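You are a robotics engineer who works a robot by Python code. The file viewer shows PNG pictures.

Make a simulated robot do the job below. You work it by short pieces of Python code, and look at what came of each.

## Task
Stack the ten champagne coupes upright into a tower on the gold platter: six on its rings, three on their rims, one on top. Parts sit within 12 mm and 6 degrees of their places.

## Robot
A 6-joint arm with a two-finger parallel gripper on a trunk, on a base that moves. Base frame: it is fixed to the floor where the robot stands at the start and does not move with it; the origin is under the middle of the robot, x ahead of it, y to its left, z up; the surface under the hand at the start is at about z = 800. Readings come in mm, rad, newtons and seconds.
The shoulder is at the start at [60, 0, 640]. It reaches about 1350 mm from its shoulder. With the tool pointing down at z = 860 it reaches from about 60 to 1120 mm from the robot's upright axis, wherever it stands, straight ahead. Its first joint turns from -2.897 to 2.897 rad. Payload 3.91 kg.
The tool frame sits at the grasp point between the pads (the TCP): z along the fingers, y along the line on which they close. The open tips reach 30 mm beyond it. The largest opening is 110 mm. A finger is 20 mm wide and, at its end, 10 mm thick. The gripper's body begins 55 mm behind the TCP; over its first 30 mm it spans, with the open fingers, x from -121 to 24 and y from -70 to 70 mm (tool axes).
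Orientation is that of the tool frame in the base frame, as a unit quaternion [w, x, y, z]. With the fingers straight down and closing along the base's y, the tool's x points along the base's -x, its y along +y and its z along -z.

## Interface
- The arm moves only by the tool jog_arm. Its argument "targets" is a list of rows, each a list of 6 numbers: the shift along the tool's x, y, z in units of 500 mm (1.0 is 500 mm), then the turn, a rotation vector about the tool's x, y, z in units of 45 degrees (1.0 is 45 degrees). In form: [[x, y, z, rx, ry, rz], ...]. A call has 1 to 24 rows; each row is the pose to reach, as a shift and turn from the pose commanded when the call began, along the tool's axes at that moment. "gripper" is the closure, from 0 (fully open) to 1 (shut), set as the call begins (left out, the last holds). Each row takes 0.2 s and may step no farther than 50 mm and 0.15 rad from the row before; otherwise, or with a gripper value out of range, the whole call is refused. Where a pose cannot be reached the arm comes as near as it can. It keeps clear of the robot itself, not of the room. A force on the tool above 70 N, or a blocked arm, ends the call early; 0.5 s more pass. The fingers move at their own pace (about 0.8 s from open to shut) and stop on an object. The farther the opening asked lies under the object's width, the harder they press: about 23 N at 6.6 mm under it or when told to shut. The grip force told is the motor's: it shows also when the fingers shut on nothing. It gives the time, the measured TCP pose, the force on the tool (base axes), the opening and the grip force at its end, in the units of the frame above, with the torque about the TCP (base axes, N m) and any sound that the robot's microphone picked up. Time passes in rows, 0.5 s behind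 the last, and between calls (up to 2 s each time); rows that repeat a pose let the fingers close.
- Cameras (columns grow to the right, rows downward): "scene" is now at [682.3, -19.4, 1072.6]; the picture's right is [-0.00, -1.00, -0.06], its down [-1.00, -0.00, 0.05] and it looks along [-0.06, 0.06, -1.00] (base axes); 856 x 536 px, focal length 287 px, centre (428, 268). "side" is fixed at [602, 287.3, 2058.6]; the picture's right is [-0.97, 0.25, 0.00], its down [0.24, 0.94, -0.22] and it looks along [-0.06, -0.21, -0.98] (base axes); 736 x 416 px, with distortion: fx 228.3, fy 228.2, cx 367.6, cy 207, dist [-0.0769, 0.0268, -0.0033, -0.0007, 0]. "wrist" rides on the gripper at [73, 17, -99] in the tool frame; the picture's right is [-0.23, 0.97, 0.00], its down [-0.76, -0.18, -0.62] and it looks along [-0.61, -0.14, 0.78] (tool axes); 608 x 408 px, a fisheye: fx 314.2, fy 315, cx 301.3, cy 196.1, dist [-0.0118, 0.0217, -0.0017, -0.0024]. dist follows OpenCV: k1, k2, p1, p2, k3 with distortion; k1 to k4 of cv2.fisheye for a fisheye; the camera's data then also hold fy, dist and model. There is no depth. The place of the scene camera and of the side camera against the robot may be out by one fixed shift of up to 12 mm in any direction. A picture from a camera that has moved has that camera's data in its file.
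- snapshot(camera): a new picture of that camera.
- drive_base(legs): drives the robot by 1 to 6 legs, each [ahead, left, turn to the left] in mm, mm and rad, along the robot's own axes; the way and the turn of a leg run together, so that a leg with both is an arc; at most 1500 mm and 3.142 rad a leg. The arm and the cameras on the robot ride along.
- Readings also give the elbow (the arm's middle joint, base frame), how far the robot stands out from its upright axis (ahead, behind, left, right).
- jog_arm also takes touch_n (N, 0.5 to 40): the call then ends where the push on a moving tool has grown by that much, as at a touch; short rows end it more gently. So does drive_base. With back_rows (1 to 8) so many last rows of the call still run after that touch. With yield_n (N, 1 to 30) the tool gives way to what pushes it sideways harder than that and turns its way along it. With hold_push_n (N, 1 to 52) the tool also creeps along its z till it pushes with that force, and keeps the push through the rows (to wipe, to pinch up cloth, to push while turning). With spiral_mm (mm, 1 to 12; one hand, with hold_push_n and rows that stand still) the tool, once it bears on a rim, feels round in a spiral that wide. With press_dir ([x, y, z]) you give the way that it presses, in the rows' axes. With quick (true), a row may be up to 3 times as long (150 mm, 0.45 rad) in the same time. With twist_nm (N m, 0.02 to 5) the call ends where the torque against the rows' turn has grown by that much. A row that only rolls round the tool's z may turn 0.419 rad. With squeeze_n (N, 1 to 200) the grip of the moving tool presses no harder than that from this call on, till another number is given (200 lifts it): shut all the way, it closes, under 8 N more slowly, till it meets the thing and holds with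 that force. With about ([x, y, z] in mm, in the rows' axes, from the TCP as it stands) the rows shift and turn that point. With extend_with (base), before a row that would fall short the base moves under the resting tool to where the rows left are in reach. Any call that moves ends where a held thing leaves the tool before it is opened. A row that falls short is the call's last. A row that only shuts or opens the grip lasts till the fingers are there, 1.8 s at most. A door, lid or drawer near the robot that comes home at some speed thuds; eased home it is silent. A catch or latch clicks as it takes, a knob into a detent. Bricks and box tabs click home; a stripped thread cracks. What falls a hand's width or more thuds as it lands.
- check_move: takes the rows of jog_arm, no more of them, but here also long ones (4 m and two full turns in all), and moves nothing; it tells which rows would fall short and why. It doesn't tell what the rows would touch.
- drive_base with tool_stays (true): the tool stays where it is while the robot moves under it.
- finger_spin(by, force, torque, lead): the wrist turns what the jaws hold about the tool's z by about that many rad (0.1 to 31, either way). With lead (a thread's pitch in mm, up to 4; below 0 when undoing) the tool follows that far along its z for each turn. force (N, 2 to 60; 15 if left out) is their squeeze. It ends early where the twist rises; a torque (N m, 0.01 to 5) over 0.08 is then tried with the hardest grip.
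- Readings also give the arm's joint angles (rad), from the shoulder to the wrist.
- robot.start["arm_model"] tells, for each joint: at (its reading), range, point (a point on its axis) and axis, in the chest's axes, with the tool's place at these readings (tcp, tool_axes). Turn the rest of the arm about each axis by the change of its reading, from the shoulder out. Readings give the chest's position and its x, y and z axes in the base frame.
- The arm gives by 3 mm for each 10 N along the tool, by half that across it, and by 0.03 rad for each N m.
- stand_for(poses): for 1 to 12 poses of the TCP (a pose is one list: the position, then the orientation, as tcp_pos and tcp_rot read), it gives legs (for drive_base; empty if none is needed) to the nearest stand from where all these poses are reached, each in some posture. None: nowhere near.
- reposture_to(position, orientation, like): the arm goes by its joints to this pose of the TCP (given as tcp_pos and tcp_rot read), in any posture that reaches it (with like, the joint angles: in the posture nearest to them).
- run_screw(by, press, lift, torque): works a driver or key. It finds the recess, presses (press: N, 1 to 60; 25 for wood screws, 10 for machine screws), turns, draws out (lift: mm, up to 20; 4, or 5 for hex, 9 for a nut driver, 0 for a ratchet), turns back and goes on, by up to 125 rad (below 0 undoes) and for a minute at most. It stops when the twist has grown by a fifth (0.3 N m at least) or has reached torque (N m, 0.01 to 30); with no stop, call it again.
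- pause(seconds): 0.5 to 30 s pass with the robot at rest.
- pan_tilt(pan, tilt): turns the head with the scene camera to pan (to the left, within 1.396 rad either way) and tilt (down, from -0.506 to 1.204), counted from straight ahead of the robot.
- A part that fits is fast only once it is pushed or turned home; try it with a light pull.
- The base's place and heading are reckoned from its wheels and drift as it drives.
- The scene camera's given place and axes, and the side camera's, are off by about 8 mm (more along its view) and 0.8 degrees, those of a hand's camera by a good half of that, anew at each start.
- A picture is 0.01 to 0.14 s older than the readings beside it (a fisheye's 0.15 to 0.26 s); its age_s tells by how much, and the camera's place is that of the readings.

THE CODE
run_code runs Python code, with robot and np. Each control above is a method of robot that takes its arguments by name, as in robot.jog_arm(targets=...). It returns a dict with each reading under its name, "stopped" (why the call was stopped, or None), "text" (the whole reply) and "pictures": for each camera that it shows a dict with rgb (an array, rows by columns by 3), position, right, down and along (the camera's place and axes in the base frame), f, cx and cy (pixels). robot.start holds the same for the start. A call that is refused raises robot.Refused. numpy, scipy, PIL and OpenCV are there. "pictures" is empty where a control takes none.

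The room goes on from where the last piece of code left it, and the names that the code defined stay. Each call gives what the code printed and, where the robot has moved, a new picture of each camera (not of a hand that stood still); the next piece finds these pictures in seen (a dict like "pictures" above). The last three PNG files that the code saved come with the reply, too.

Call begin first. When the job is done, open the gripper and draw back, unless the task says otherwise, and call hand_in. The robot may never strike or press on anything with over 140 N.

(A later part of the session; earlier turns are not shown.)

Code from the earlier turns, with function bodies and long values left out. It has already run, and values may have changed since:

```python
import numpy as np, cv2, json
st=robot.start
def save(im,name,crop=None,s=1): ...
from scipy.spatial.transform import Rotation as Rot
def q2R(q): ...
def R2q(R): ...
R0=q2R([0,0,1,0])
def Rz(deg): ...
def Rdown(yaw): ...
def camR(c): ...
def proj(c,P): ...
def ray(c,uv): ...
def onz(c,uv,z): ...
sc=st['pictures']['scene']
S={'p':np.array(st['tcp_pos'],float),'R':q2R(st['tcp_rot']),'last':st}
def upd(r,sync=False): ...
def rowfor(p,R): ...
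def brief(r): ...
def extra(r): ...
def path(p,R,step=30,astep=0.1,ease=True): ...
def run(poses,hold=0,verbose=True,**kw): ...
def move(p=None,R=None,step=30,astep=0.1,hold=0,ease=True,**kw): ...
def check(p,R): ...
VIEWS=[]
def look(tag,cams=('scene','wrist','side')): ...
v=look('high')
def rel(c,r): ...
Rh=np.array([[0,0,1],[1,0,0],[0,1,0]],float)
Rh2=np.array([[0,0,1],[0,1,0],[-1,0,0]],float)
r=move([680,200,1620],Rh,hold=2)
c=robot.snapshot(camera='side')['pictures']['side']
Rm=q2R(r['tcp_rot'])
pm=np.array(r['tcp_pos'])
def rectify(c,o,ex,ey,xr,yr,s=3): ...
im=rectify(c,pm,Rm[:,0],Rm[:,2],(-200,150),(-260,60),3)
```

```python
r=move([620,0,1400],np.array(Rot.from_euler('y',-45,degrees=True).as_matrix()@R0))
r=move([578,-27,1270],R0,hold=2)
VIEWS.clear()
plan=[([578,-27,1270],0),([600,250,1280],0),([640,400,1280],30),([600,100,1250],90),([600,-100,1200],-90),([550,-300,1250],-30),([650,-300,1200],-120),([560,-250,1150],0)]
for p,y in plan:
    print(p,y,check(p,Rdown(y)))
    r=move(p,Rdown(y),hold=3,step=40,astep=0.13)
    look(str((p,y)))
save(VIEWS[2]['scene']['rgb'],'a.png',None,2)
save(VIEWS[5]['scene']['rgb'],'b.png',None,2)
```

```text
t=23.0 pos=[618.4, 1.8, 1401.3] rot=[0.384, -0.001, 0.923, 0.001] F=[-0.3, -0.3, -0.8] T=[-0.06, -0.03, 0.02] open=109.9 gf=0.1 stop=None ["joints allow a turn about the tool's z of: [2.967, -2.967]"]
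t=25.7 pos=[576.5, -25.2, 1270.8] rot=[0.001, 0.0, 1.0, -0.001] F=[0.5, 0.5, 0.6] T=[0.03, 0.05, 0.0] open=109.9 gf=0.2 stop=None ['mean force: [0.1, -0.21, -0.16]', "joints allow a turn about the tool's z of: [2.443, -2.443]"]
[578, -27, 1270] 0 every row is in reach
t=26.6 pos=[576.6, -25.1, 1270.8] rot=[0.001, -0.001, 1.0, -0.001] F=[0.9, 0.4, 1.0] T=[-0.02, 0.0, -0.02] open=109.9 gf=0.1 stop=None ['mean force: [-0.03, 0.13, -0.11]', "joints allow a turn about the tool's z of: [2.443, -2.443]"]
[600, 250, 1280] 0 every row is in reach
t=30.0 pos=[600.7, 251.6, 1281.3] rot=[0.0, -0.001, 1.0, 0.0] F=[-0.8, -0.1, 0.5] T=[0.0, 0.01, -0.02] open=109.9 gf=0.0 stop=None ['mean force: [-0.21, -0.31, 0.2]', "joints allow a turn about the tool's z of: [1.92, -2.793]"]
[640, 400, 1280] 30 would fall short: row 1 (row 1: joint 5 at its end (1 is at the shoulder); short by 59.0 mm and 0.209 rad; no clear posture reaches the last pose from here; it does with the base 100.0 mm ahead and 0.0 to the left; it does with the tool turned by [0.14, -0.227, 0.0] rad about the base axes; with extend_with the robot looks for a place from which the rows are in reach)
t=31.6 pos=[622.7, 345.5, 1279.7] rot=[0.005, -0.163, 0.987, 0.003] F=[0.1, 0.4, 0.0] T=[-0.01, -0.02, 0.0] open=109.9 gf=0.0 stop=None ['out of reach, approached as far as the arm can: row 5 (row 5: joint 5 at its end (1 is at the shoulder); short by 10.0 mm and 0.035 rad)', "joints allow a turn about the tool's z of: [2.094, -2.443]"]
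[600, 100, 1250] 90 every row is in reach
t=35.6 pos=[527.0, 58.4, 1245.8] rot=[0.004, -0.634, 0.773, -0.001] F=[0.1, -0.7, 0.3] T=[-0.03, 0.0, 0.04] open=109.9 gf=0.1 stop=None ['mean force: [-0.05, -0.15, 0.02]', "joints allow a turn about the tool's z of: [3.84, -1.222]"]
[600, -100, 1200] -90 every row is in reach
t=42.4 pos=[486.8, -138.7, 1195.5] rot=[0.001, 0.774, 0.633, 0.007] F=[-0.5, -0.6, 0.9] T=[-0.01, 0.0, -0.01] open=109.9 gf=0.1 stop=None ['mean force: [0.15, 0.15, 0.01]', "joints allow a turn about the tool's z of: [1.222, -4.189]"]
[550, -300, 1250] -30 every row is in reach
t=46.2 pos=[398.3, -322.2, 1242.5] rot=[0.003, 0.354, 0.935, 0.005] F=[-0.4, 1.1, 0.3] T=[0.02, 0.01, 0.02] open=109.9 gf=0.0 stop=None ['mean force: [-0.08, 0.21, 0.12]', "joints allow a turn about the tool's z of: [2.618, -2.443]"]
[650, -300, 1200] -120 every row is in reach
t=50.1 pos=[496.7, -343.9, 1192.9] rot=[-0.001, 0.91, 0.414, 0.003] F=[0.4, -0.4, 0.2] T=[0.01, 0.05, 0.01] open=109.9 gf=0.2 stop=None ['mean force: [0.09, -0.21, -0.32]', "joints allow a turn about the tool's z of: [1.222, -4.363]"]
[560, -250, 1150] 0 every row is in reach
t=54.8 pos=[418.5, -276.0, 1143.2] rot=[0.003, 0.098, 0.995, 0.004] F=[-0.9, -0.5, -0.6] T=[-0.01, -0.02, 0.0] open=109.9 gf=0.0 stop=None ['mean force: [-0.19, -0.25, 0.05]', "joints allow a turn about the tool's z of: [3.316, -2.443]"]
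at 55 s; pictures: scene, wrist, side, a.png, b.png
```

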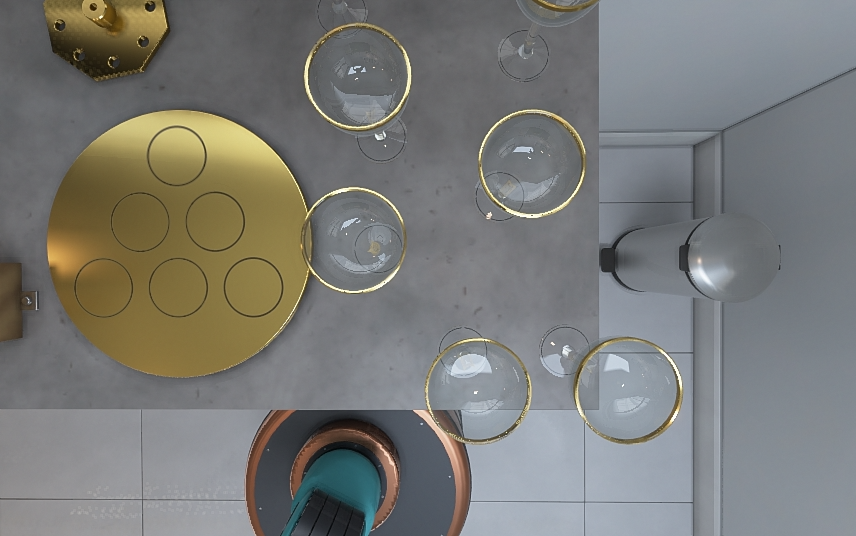

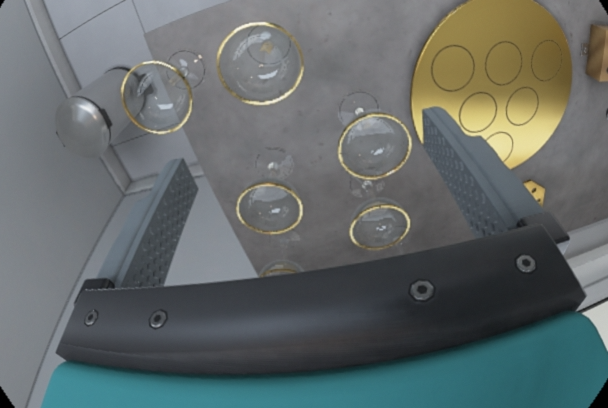

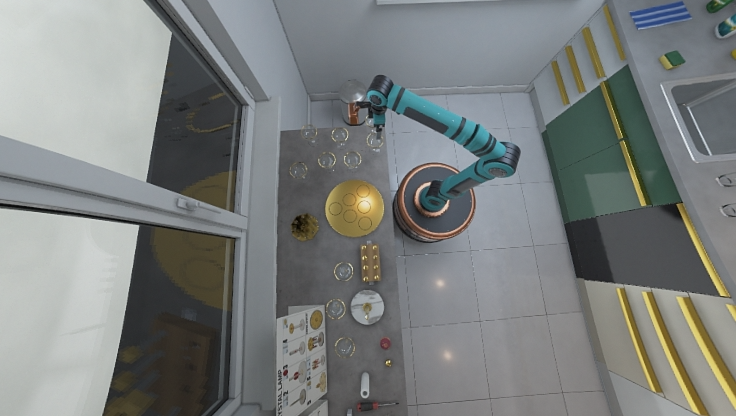

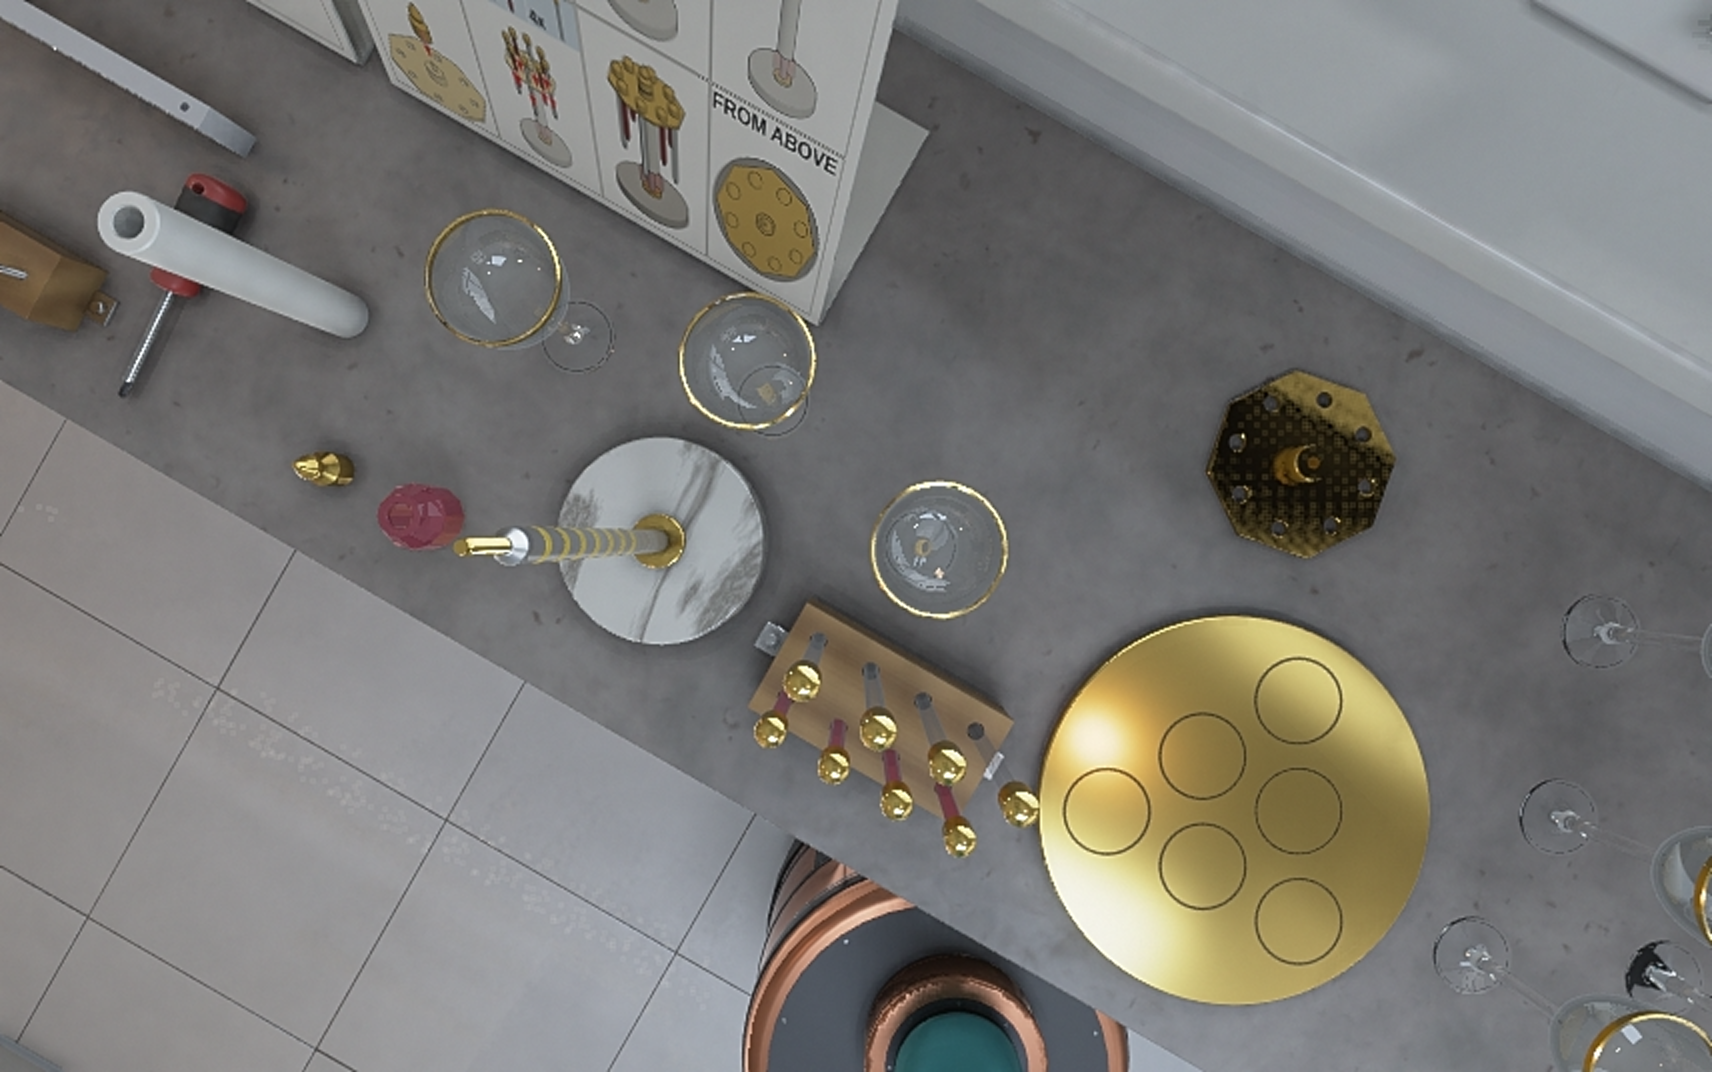

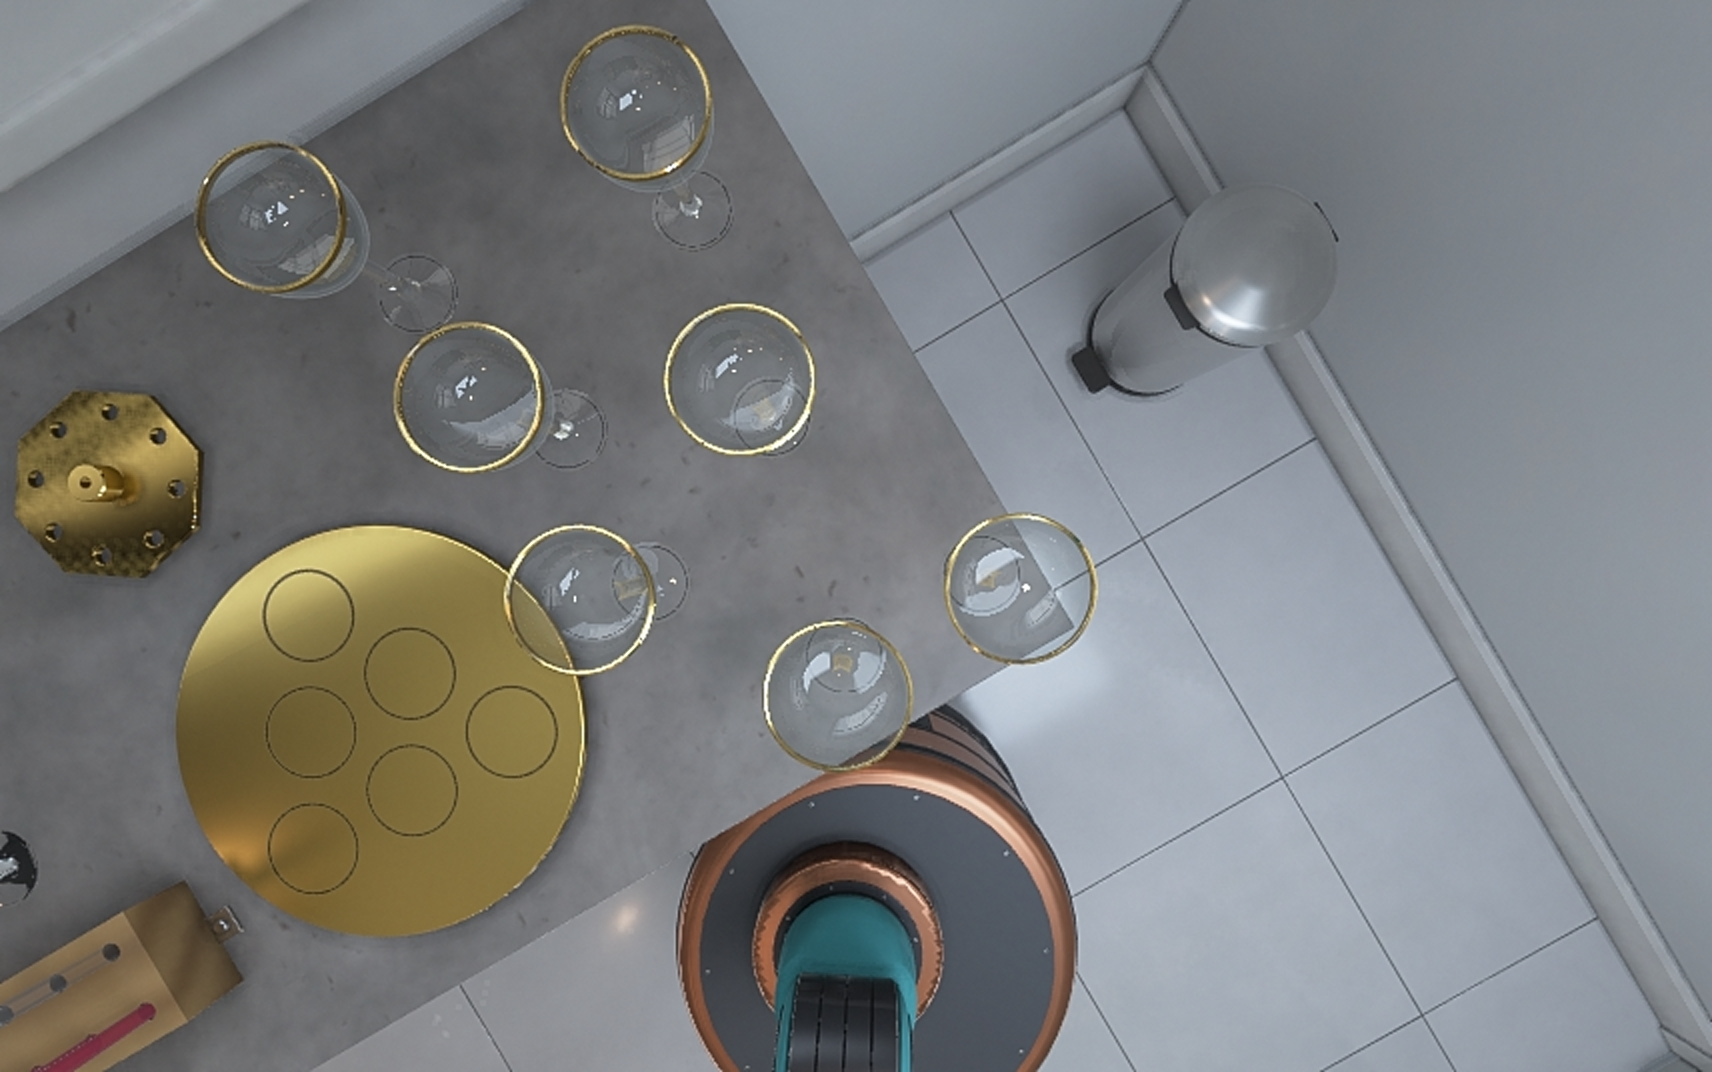

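```python
class Abort(Exception): pass
def meas(r=None):
    r=r or S['last']; return np.array(r['tcp_pos'],float),q2R(r['tcp_rot'])
def run(poses,hold=0,verbose=True,allow_stop=False,**kw):
    poses=list(poses)+[poses[-1]]*hold
    i=0
    while i<len(poses):
        ch=poses[i:i+24]; i+=24
        r=robot.jog_arm(targets=[[float(x) for x in rowfor(p,R)] for p,R in ch],**kw)
        ex=[e for e in extra(r) if not e.startswith('joints allow')]
        pm,Rm=meas(r)
        dev=np.linalg.norm(pm-ch[-1][0]); adev=np.linalg.norm(Rot.from_matrix(Rm.T@ch[-1][1]).as_rotvec())
        bad=bool(r['stopped']) or any(('reach' in e or 'short' in e) for e in ex) or dev>8 or adev>0.04
        if bad:
            upd(r,True); print('STOP',brief(r),ex,'dev %.1f %.3f'%(dev,adev))
            if allow_stop: return r
            raise Abort()
        S['p'],S['R']=ch[-1][0].copy(),ch[-1][1].copy(); upd(r)
    if verbose: print(brief(r),ex)
    return r
upd(S['last'],True)
for v in VIEWS:
    c=v['scene']; print(v['tag'],v['tcp'],v['R'].T@(c['position']-v['tcp']),np.degrees(Rot.from_matrix(v['R'].T@camR(c)@np.array([[0,1,0],[-1,0,0],[0,0,1.]]).T).as_rotvec()),v['pt'], v['R'].T@(v['wrist']['position']-v['tcp']))
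# rough triangulation
def tri(obs):
    A=np.zeros((3,3));b=np.zeros(3)
    for c,uv in obs:
        d=ray(c,uv)[0]; M=np.eye(3)-np.outer(d,d); A+=M;b+=M@c['position']
    P=np.linalg.solve(A,b); return P,[np.round(proj(c,P)[0]-uv,1) for c,uv in obs]
A2,A5,A7=VIEWS[2]['scene'],VIEWS[5]['scene'],VIEWS[7]['scene']
print(tri([(A2,(1298/2,700/2)),(A5,(308/2,615/2)),(A7,(177,155))]))
print(tri([(A5,(579/2,600/2)),(A7,(354,240))]))
print(tri([(A5,(1021/2,588/2)),(A7,(629,390))]))
save(VIEWS[1]['scene']['rgb'],'a.png',None,2)
save(VIEWS[3]['scene']['rgb'],'b.png',None,2)
```

```text
([578, -27, 1270], 0) [ 576.6  -25.1 1270.8] [-110.64   -0.16  -17.78] [0.17 0.08 0.06] [0.0, 0.002] [ 71.57  17.45 -99.08]
([600, 250, 1280], 0) [ 600.7  251.6 1281.3] [-109.2    -0.22  -17.2 ] [0.02 0.05 0.09] [0.0, 0.002] [ 73.27  15.95 -98.  ]
([640, 400, 1280], 30) [ 622.7  345.5 1279.7] [-110.04   -1.42  -17.01] [0.13 0.13 0.  ] [0.0, 0.002] [ 71.59  15.37 -98.02]
([600, 100, 1250], 90) [ 527.    58.4 1245.8] [-108.89    0.89  -17.17] [0.08 0.1  0.15] [0.0, 0.002] [ 75.25  17.58 -98.49]
([600, -100, 1200], -90) [ 486.8 -138.7 1195.5] [-109.34   -0.42  -16.75] [0.05 0.1  0.07] [0.0, 0.002] [ 74.33  17.8  -98.31]
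([550, -300, 1250], -30) [ 398.3 -322.2 1242.5] [-110.29   -1.77  -17.79] [0.01 0.13 0.01] [0.0, 0.002] [ 72.13  16.07 -98.47]
([650, -300, 1200], -120) [ 496.7 -343.9 1192.9] [-109.89   -1.09  -17.89] [0.07 0.17 0.16] [0.0, 0.002] [ 73.05  17.86 -99.53]
([560, -250, 1150], 0) [ 418.5 -276.  1143.2] [-109.78   -0.26  -17.43] [0.04 0.04 0.04] [0.0, 0.002] [ 71.84  17.04 -98.53]
(array([723.4 , -20.71, 808.65]), [array([ 1.9, -1.7]), array([-1.1,  2.1]), array([2.8, 1.9])])
(array([ 566.9 , -235.17,  899.79]), [array([0.3, 0.8]), array([ 0.3, -1.2])])
(array([ 390.71, -447.2 ,  910.2 ]), [array([0.2, 1.2]), array([ 0.5, -1.6])])
at 55 s; pictures: a.png, b.png
```

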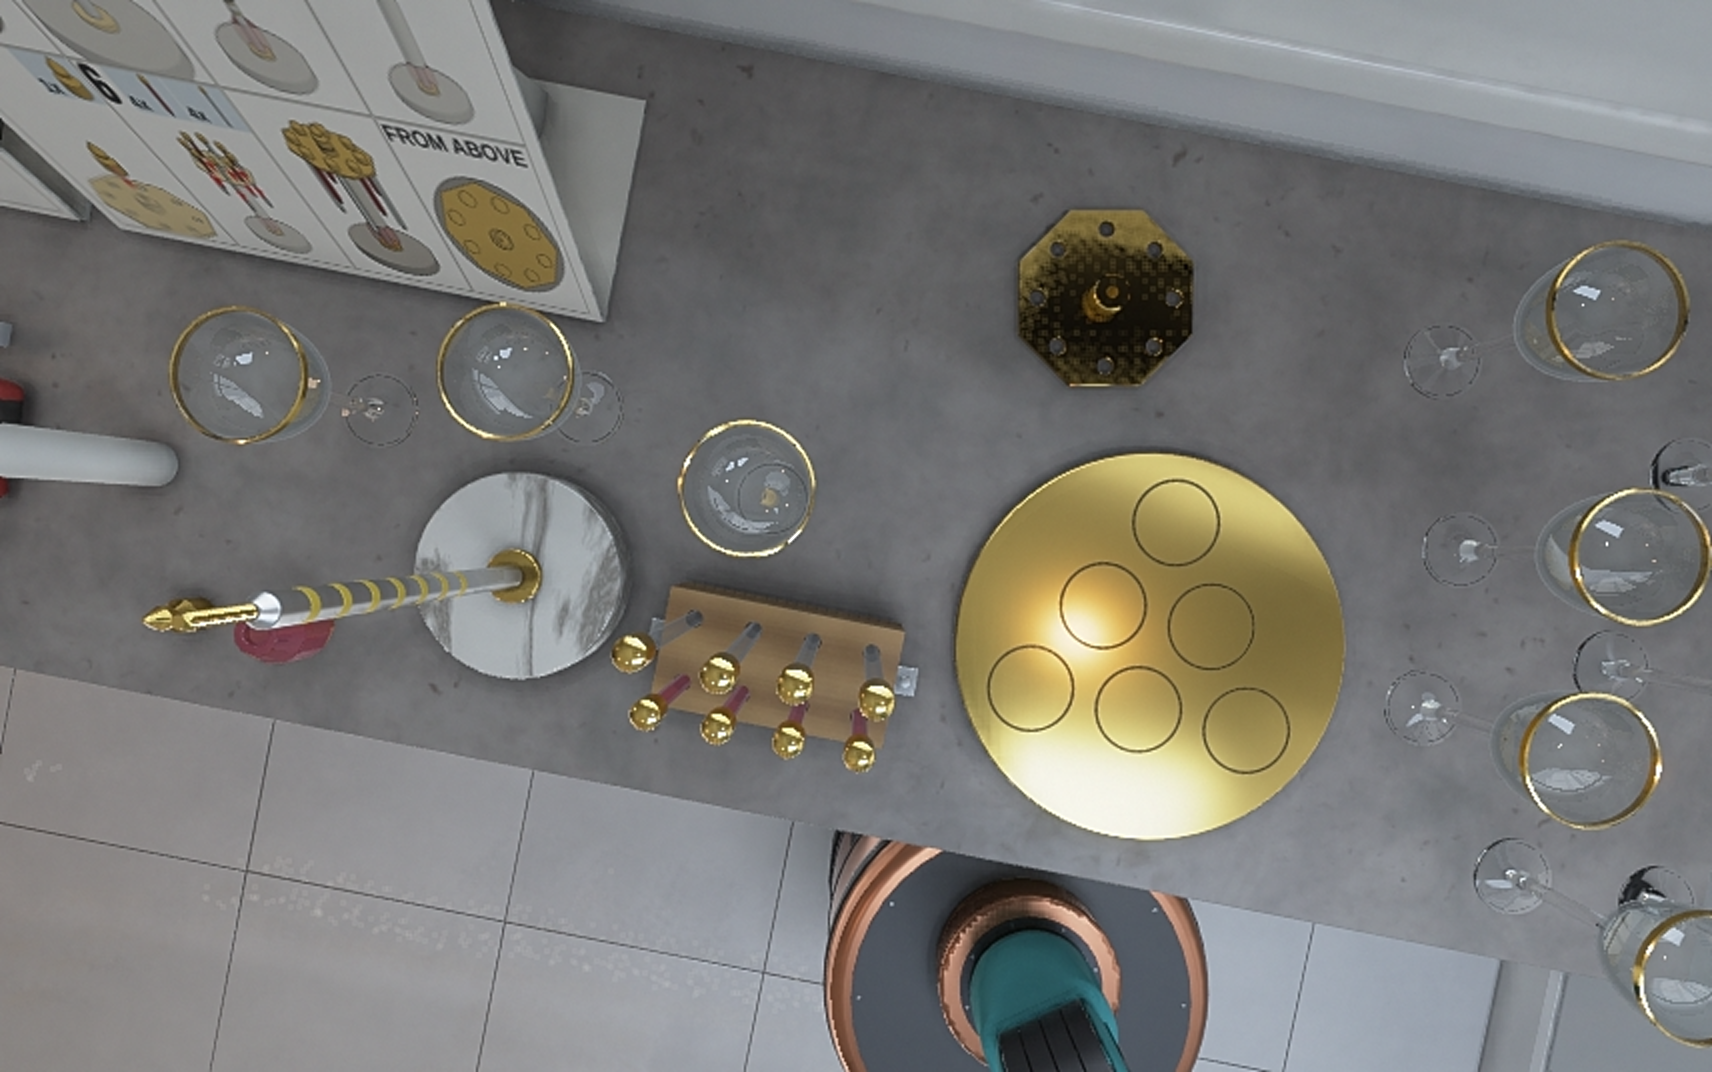

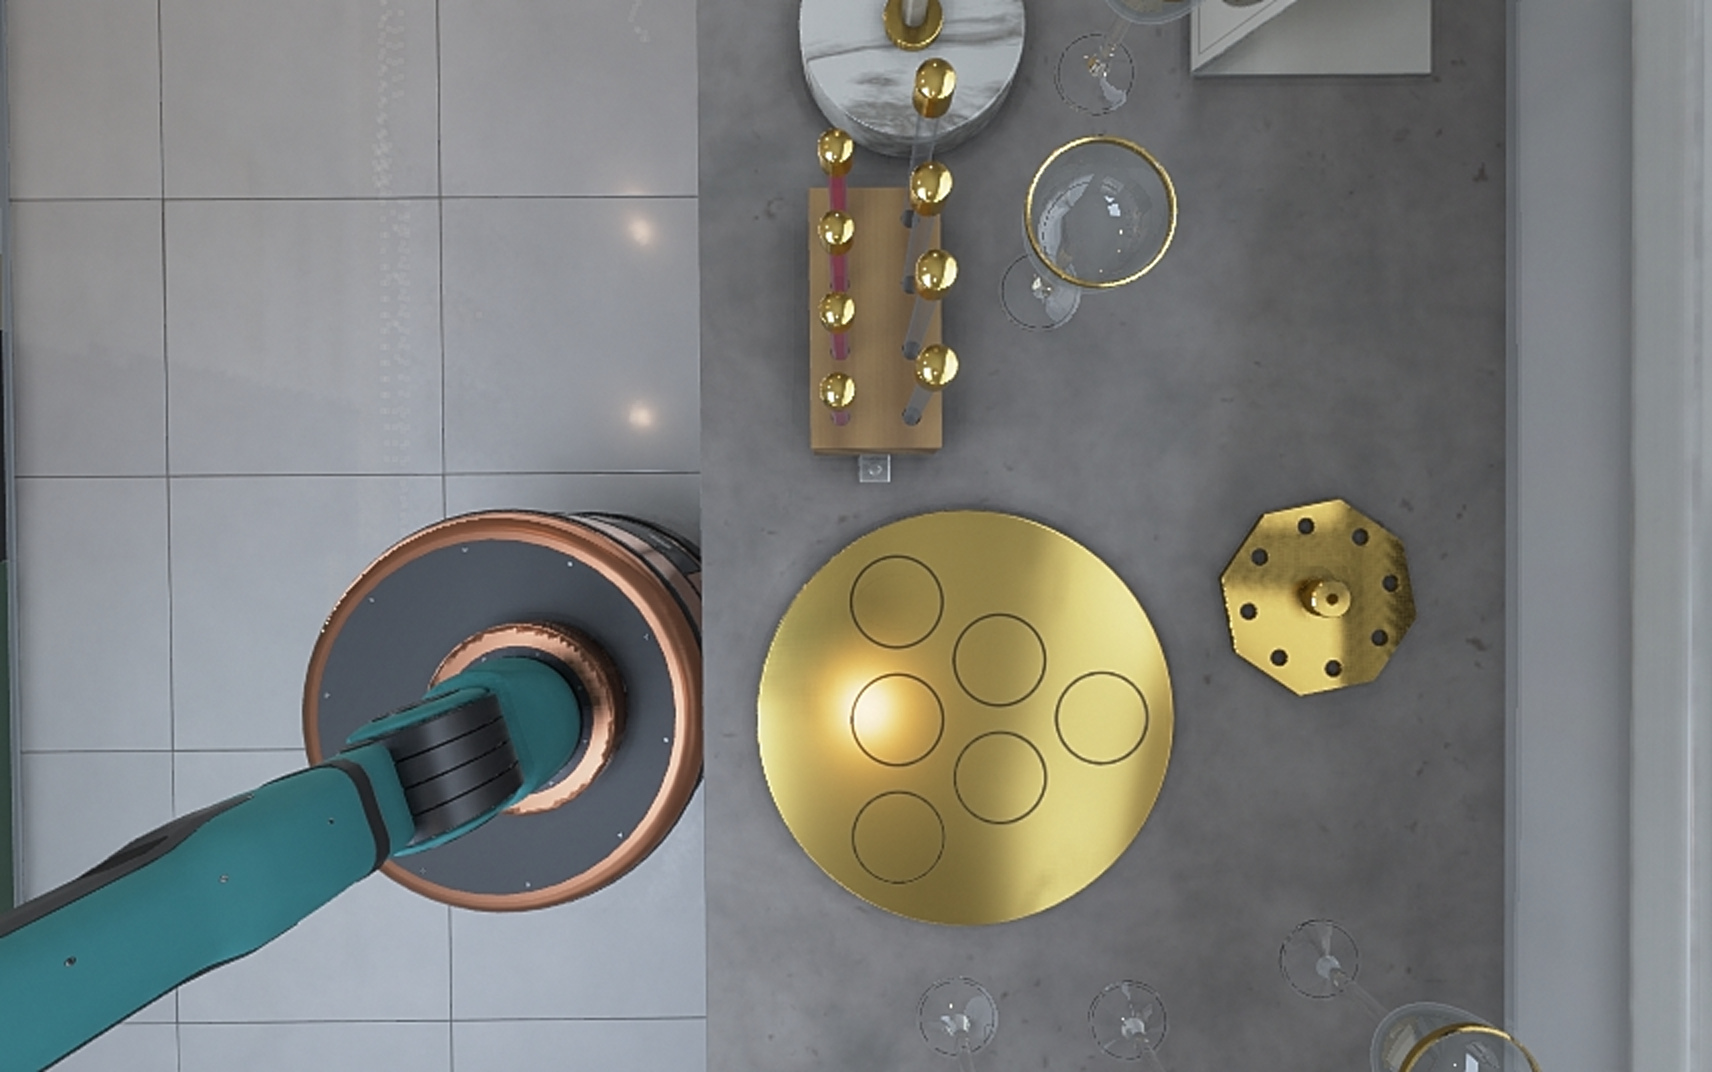

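```python
from scipy.ndimage import map_coordinates, gaussian_filter
from scipy.optimize import least_squares
def circ(cen,r,n=72):
    a=np.linspace(0,2*np.pi,n,endpoint=False); return np.array(cen)+r*np.c_[np.cos(a),np.sin(a),0*a]
def featimg(c,kind):
    key='_f'+kind
    if key not in c:
        im=c['rgb'].astype(float)
        if kind=='ring':
            g=np.log(im.mean(2)+10); f=gaussian_filter(g,2.5)-gaussian_filter(g,0.7)
        else:
            g=(0.5*(im[...,0]+im[...,1])-im[...,2]); f=(gaussian_filter(g,0.8)-gaussian_filter(g,4))/100
        c[key]=f
    return c[key]
def samp(f,uv): return map_coordinates(f,[uv[...,1],uv[...,0]],order=1,mode='constant',cval=0)
def detect(c,cen,r,kind,search=12,cc=None,n=72,w=3.0,thr=None,scales=(0.94,0.97,1,1.03,1.06)):
    cc=cc or c
    P=circ(cen,r,n)
    if (((P-cc['position'])@camR(cc))[:,2]<(20 if cc.get('model')!='fisheye' else 0)).any(): return None
    uv=proj(cc,P); H,W=c['rgb'].shape[:2]
    ins=(uv[:,0]>4)&(uv[:,0]<W-5)&(uv[:,1]>4)&(uv[:,1]<H-5)
    if ins.mean()<0.6: return None
    f=featimg(c,kind); m=uv.mean(0); best=(-1e9,)
    if search>0:
        g=np.arange(-search,search+.1,1.0); OX,OY=np.meshgrid(g,g); O=np.c_[OX.ravel(),OY.ravel()]
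        for s in scales:
            u=m+(uv-m)*s; sc_=np.clip(samp(f,u[None]+O[:,None]),-0.3,0.3).mean(1); i=sc_.argmax()
            if sc_[i]>best[0]: best=(sc_[i],u+O[i])
        uv=best[1]
    t=np.roll(uv,-1,0)-np.roll(uv,1,0); nr=np.c_[t[:,1],-t[:,0]]; nr/=np.linalg.norm(nr,axis=1,keepdims=True)
    d=np.arange(-w,w+.01,0.25); pr=samp(f,uv[:,None]+d[None,:,None]*nr[:,None])
    out=[]
    thr=thr or (0.04 if kind=='ring' else 0.08)
    for i in range(len(uv)):
        j=pr[i].argmax()
        if j in (0,len(d)-1) or pr[i,j]<thr: continue
        ww=np.clip(pr[i]-0.5*pr[i,j],0,None); ww[np.abs(d-d[j])>2.5]=0
        p=uv[i]+nr[i]*(ww@d/ww.sum())
        if 3<p[0]<W-4 and 3<p[1]<H-4: out.append(p)
    return np.array(out) if len(out)>n*0.4 else None
rings0=np.array([[723,-19],[650,44],[632,-50],[578,106],[560,13],[541,-80]],float)
cups0=np.array([[392,-445],[416,-318],[598,-402],[760,-462],[700,-268],[566,-236],[860,-252],[741,324],[820,485],[820,660]],float)
from scipy.optimize import minimize
print(tri([(VIEWS[1]['scene'],(747/2,488/2)),(VIEWS[3]['scene'],(1100/2,212/2)),(A2,(939/2,549/2))]))
print(tri([(VIEWS[1]['scene'],(506/2,372/2)),(A2,(748/2,360/2))]))
print(tri([(VIEWS[1]['scene'],(238/2,375/2)),(A2,(494/2,278/2))]))
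print(tri([(VIEWS[1]['scene'],(1592/2,760/2)),(A5,(579/2,600/2)),(A7,(354,240))]))
print(onz(A5,np.array([[1021,588],[838,695],[740,378],[636,102],[469,397],[579,600],[272,217]])/2,925))
print(onz(A2,np.array([[939,549],[748,360],[494,278]])/2,925))
print(onz(A5,np.array([[505,600],[655,600]])/2,925),onz(A5,np.array([[263,615],[354,615]])/2,805))
```

```text
(array([739.16, 327.04, 913.88]), [array([-1.9,  1.9]), array([3. , 2.5]), array([-1. ,  0.1])])
(array([820.35, 489.24, 908.66]), [array([-0. ,  0.4]), array([ 0.1, -0.3])])
(array([818.2 , 672.02, 907.88]), [array([-0. ,  0.5]), array([ 0.2, -0.5])])
(array([ 562.63, -240.3 ,  915.78]), [array([ 0.3, -1.7]), array([-0.8,  2.2]), array([2.1, 0.5])])
[[ 395.64 -445.79  925.  ]
 [ 419.35 -324.32  925.  ]
 [ 596.46 -404.21  925.  ]
 [ 758.54 -465.83  925.  ]
 [ 694.45 -277.23  925.  ]
 [ 561.75 -246.87  925.  ]
 [ 852.21 -260.    925.  ]]
[[739.3  327.35 925.  ]
 [815.96 484.67 925.  ]
 [813.53 659.22 925.  ]]
[[ 590.73 -214.01  925.  ]
 [ 532.07 -280.52  925.  ]] [[750.93   6.14 805.  ]
 [702.11 -49.25 805.  ]]
at 55 s; pictures: none, as the robot has not moved
```

```python
cups0=np.array([[393,-448],[417,-323],[597,-405],[762,-468],[697,-275],[563,-241],[857,-258],[739,327],[818,487],[817,667]],float)
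M={'rings':rings0.copy(),'zr':805.,'rr':37.,'cups':cups0.copy(),'zc':916.,'rc':45.,'scene':np.zeros(6),'fs':1.0,'wrist':np.zeros(6)}
def corr(c,name,M=M):
    d=M[name]; R=camR(c); cc=dict(c); cc['position']=c['position']+R@d[:3]
    R=R@Rot.from_rotvec(np.radians(d[3:])).as_matrix(); cc['right'],cc['down'],cc['along']=R[:,0],R[:,1],R[:,2]
    return cc
def gather(views,name,search):
    O=[]
    for vi,v in enumerate(views):
        c=v[name]; cc=corr(c,name)
        for i,p in enumerate(M['rings']):
            e=detect(c,[*p,M['zr']],M['rr'],'ring',search,cc)
            if e is not None: O.append((vi,name,'ring',i,e))
        for i,p in enumerate(M['cups']):
            e=detect(c,[*p,M['zc']],M['rc'],'rim',search,cc)
            if e is not None: O.append((vi,name,'rim',i,e))
    return O
def draw(c,name,O=None,vi=None,s=2,extra_c=()):
    im=cv2.resize(c['rgb'],None,fx=s,fy=s,interpolation=cv2.INTER_CUBIC); cc=corr(c,name)
    for o in (O or []):
        if o[0]==vi and o[1]==name:
            for p in o[4]: cv2.circle(im,tuple(int(round(x)) for x in (p+0.5)*s-0.5),1,(255,0,0),-1)
    for cen,r in extra_c:
        for p in proj(cc,circ(cen,r,48)):
            if np.abs(p).max()<5000: cv2.circle(im,tuple(int(round(x)) for x in (p+0.5)*s-0.5),1,(0,255,0),-1)
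    return im
def cres(cc,e,cen,r):
    P=onz(cc,e,cen[2]); dv=P[:,:2]-cen[:2]; dn=np.linalg.norm(dv,axis=1)
    Q=P.copy(); Q[:,:2]=cen[:2]+dv/dn[:,None]*r
    T=Q.copy(); T[:,0]-=dv[:,1]/dn*0.5; T[:,1]+=dv[:,0]/dn*0.5
    q=proj(cc,Q); t=proj(cc,T)-q; t/=np.linalg.norm(t,axis=1,keepdims=True)
    return (e-q)[:,0]*t[:,1]-(e-q)[:,1]*t[:,0]
def pack(M): return np.r_[M['rings'].ravel(),M['zr'],M['rr'],M['cups'].ravel(),M['zc'],M['rc'],M['scene'],M['wrist']]
def unpack(x): return {'rings':x[:12].reshape(6,2),'zr':x[12],'rr':x[13],'cups':x[14:34].reshape(10,2),'zc':x[34],'rc':x[35],'scene':x[36:42],'wrist':x[42:48]}
def BA(views,O):
    def res(x,split=False):
        m=unpack(x); out=[]; cache={}
        for vi,name,k,i,e in O:
            if (vi,name) not in cache: cache[vi,name]=corr(views[vi][name],name,m)
            cc=cache[vi,name]
            out.append(cres(cc,e[::2],np.r_[m['rings'][i],m['zr']],m['rr']) if k=='ring' else cres(cc,e[::2],np.r_[m['cups'][i],m['zc']],m['rc']))
        if split: return out
        return np.concatenate(out+[m['scene'][:3]/8,m['wrist'][:3]/5,m['wrist'][3:]/1,(m['cups']-cups0).ravel()/100])
    s=least_squares(res,pack(M),loss='soft_l1',f_scale=0.5,x_scale='jac',max_nfev=30)
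    M.update(unpack(s.x)); return res(s.x,True)
O=gather(VIEWS,'scene',12); print(len(O))
rs=BA(VIEWS,O)
O=gather(VIEWS,'scene',3); rs=BA(VIEWS,O)
print(M)
for vi in range(len(VIEWS)):
    print(vi,[ (o[2]+str(o[3]),round(float(np.sqrt(np.mean(r**2))),2)) for o,r in zip(O,rs) if o[0]==vi])
save(draw(VIEWS[5]['scene'],'scene',O,5),'a.png')
```

```text
86
{'rings': array([[714.24, -20.21],
       [643.69,  40.44],
       [626.49, -51.02],
       [572.96, 101.08],
       [555.77,   9.63],
       [538.55, -81.8 ]]), 'zr': np.float64(814.0114454095925), 'rr': np.float64(35.851131588168386), 'cups': array([[ 387.52, -444.26],
       [ 410.49, -319.4 ],
       [ 591.57, -400.67],
       [ 756.71, -462.23],
       [ 692.38, -270.11],
       [ 556.61, -239.75],
       [ 854.14, -251.23],
       [ 733.34,  322.17],
       [ 810.18,  483.35],
       [ 807.35,  661.48]]), 'zc': np.float64(918.2694428333156), 'rc': np.float64(43.96320385994364), 'scene': array([ 4.2 ,  2.82, -1.48, -0.7 , -0.24, -0.34]), 'fs': 1.0, 'wrist': array([0., 0., 0., 0., 0., 0.])}
0 [('ring0', 0.08), ('ring1', 0.07), ('ring2', 0.08), ('ring3', 0.09), ('ring4', 0.08), ('ring5', 0.07), ('rim0', 0.31), ('rim1', 0.26), ('rim2', 0.42), ('rim3', 0.25), ('rim4', 0.38), ('rim5', 0.29), ('rim6', 0.23), ('rim7', 0.16), ('rim8', 0.33)]
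1 [('ring0', 0.11), ('ring1', 0.1), ('ring2', 0.1), ('ring3', 0.1), ('ring4', 0.12), ('ring5', 0.14), ('rim4', 0.3), ('rim5', 0.35), ('rim6', 0.34), ('rim7', 0.21), ('rim8', 0.14), ('rim9', 0.2)]
2 [('ring0', 0.11), ('ring1', 0.09), ('ring2', 0.12), ('ring3', 0.1), ('ring4', 0.07), ('ring5', 0.09), ('rim7', 0.19), ('rim8', 0.23), ('rim9', 0.14)]
3 [('ring0', 0.14), ('ring1', 0.15), ('ring2', 0.18), ('ring3', 0.18), ('ring4', 0.16), ('ring5', 0.2), ('rim7', 0.14)]
4 [('ring0', 0.08), ('ring1', 0.11), ('ring2', 0.08), ('ring3', 0.11), ('ring4', 0.08), ('ring5', 0.08), ('rim0', 0.39), ('rim1', 0.33), ('rim2', 0.48), ('rim3', 0.34), ('rim4', 0.26), ('rim5', 0.38), ('rim6', 0.34)]
5 [('ring0', 0.09), ('ring1', 0.15), ('ring2', 0.14), ('ring3', 0.16), ('ring4', 0.14), ('ring5', 0.13), ('rim0', 0.14), ('rim1', 0.6), ('rim2', 0.34), ('rim3', 0.22), ('rim4', 0.25), ('rim5', 0.61), ('rim6', 0.31)]
6 [('ring5', 0.1), ('rim0', 0.29), ('rim1', 0.36), ('rim2', 0.33), ('rim3', 0.31), ('rim5', 1.12)]
7 [('ring0', 0.08), ('ring1', 0.09), ('ring2', 0.07), ('ring3', 0.09), ('ring4', 0.06), ('ring5', 0.04), ('rim0', 0.51), ('rim1', 0.45), ('rim2', 0.5), ('rim4', 0.27), ('rim5', 0.56)]
at 55 s; pictures: a.png
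```

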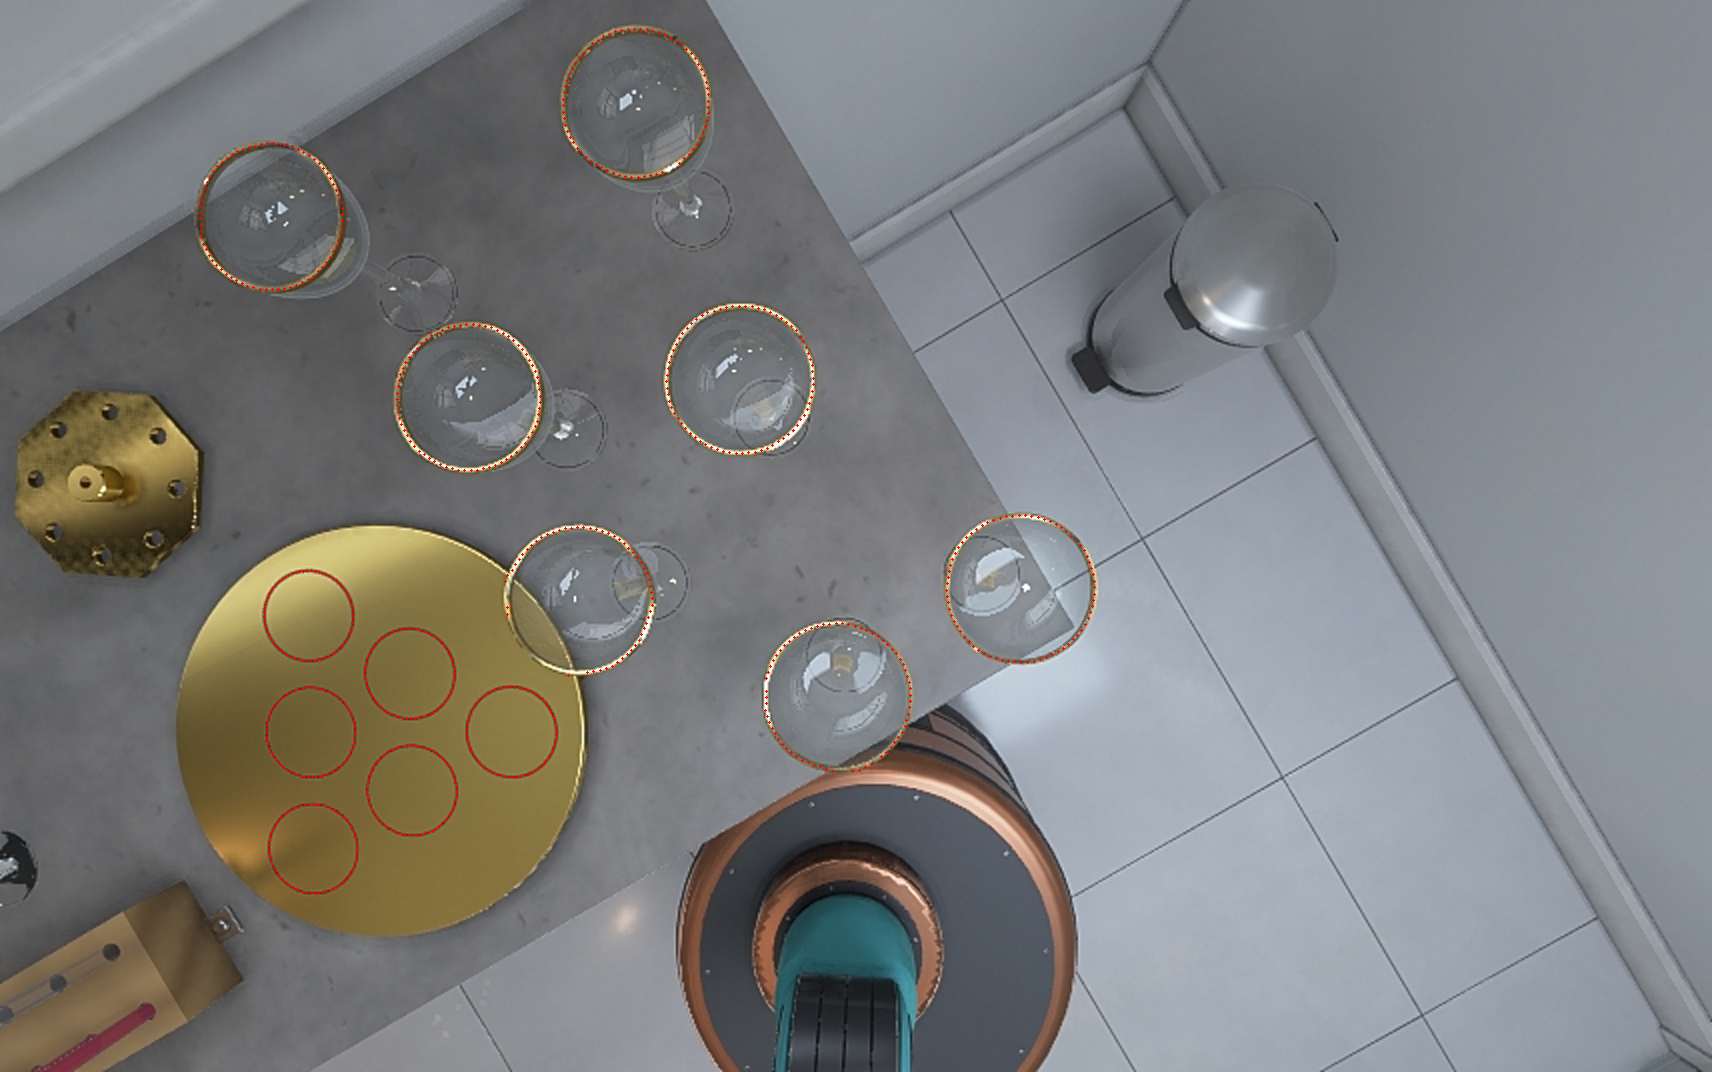

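```python
wm=np.zeros((408,608),np.uint8)
for poly in ([[0,408],[55,350],[76,288],[90,275],[130,200],[168,155],[185,155],[202,188],[170,282],[300,265],[470,235],[420,150],[420,104],[445,102],[490,135],[550,208],[572,235],[590,298],[608,320],[608,408]],):
    cv2.fillPoly(wm,[np.array(poly)],1)
def maskw(e): 
    k=wm[e[:,1].round().astype(int),e[:,0].round().astype(int)]==0; return e[k]
Ow=[(a,b,c_,d,maskw(e)) for a,b,c_,d,e in gather(VIEWS,'wrist',7)]
Ow=[o for o in Ow if len(o[4])>45]
print(len(Ow))
def fitw(shift):
    def res(x):
        m=dict(M); m['wrist']=x[:6]; out=[]
        for vi,name,k,i,e in Ow:
            cc=corr(VIEWS[vi][name],name,m); cc['position']=cc['position']+x[6:]*shift
            out.append(cres(cc,e,np.r_[m['rings'][i],m['zr']],m['rr']) if k=='ring' else cres(cc,e,np.r_[m['cups'][i],m['zc']],m['rc']))
        return np.concatenate(out+[x[6:]/10])
    s=least_squares(res,np.zeros(9),loss='soft_l1',f_scale=0.3); print(s.x,s.cost,np.median(np.abs(s.fun))); return s.x
x=fitw(0); x2=fitw(1)
c=st['pictures']['scene']
save(c['rgb'],'a.png',(620,130,856,536),3)
save(st['pictures']['wrist']['rgb'],'b.png',(0,0,220,320),4)
```

```text
56
[-3.85  0.27  2.93 -0.02  0.5   0.01  0.    0.    0.  ] 900.681632747862 0.604583873933063
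[ -0.9   36.83 -40.16  -0.18   0.46  -0.09  -4.03  -0.85 -56.46] 243.13157631895854 0.2656528638531288
at 55 s; pictures: a.png, b.png
```

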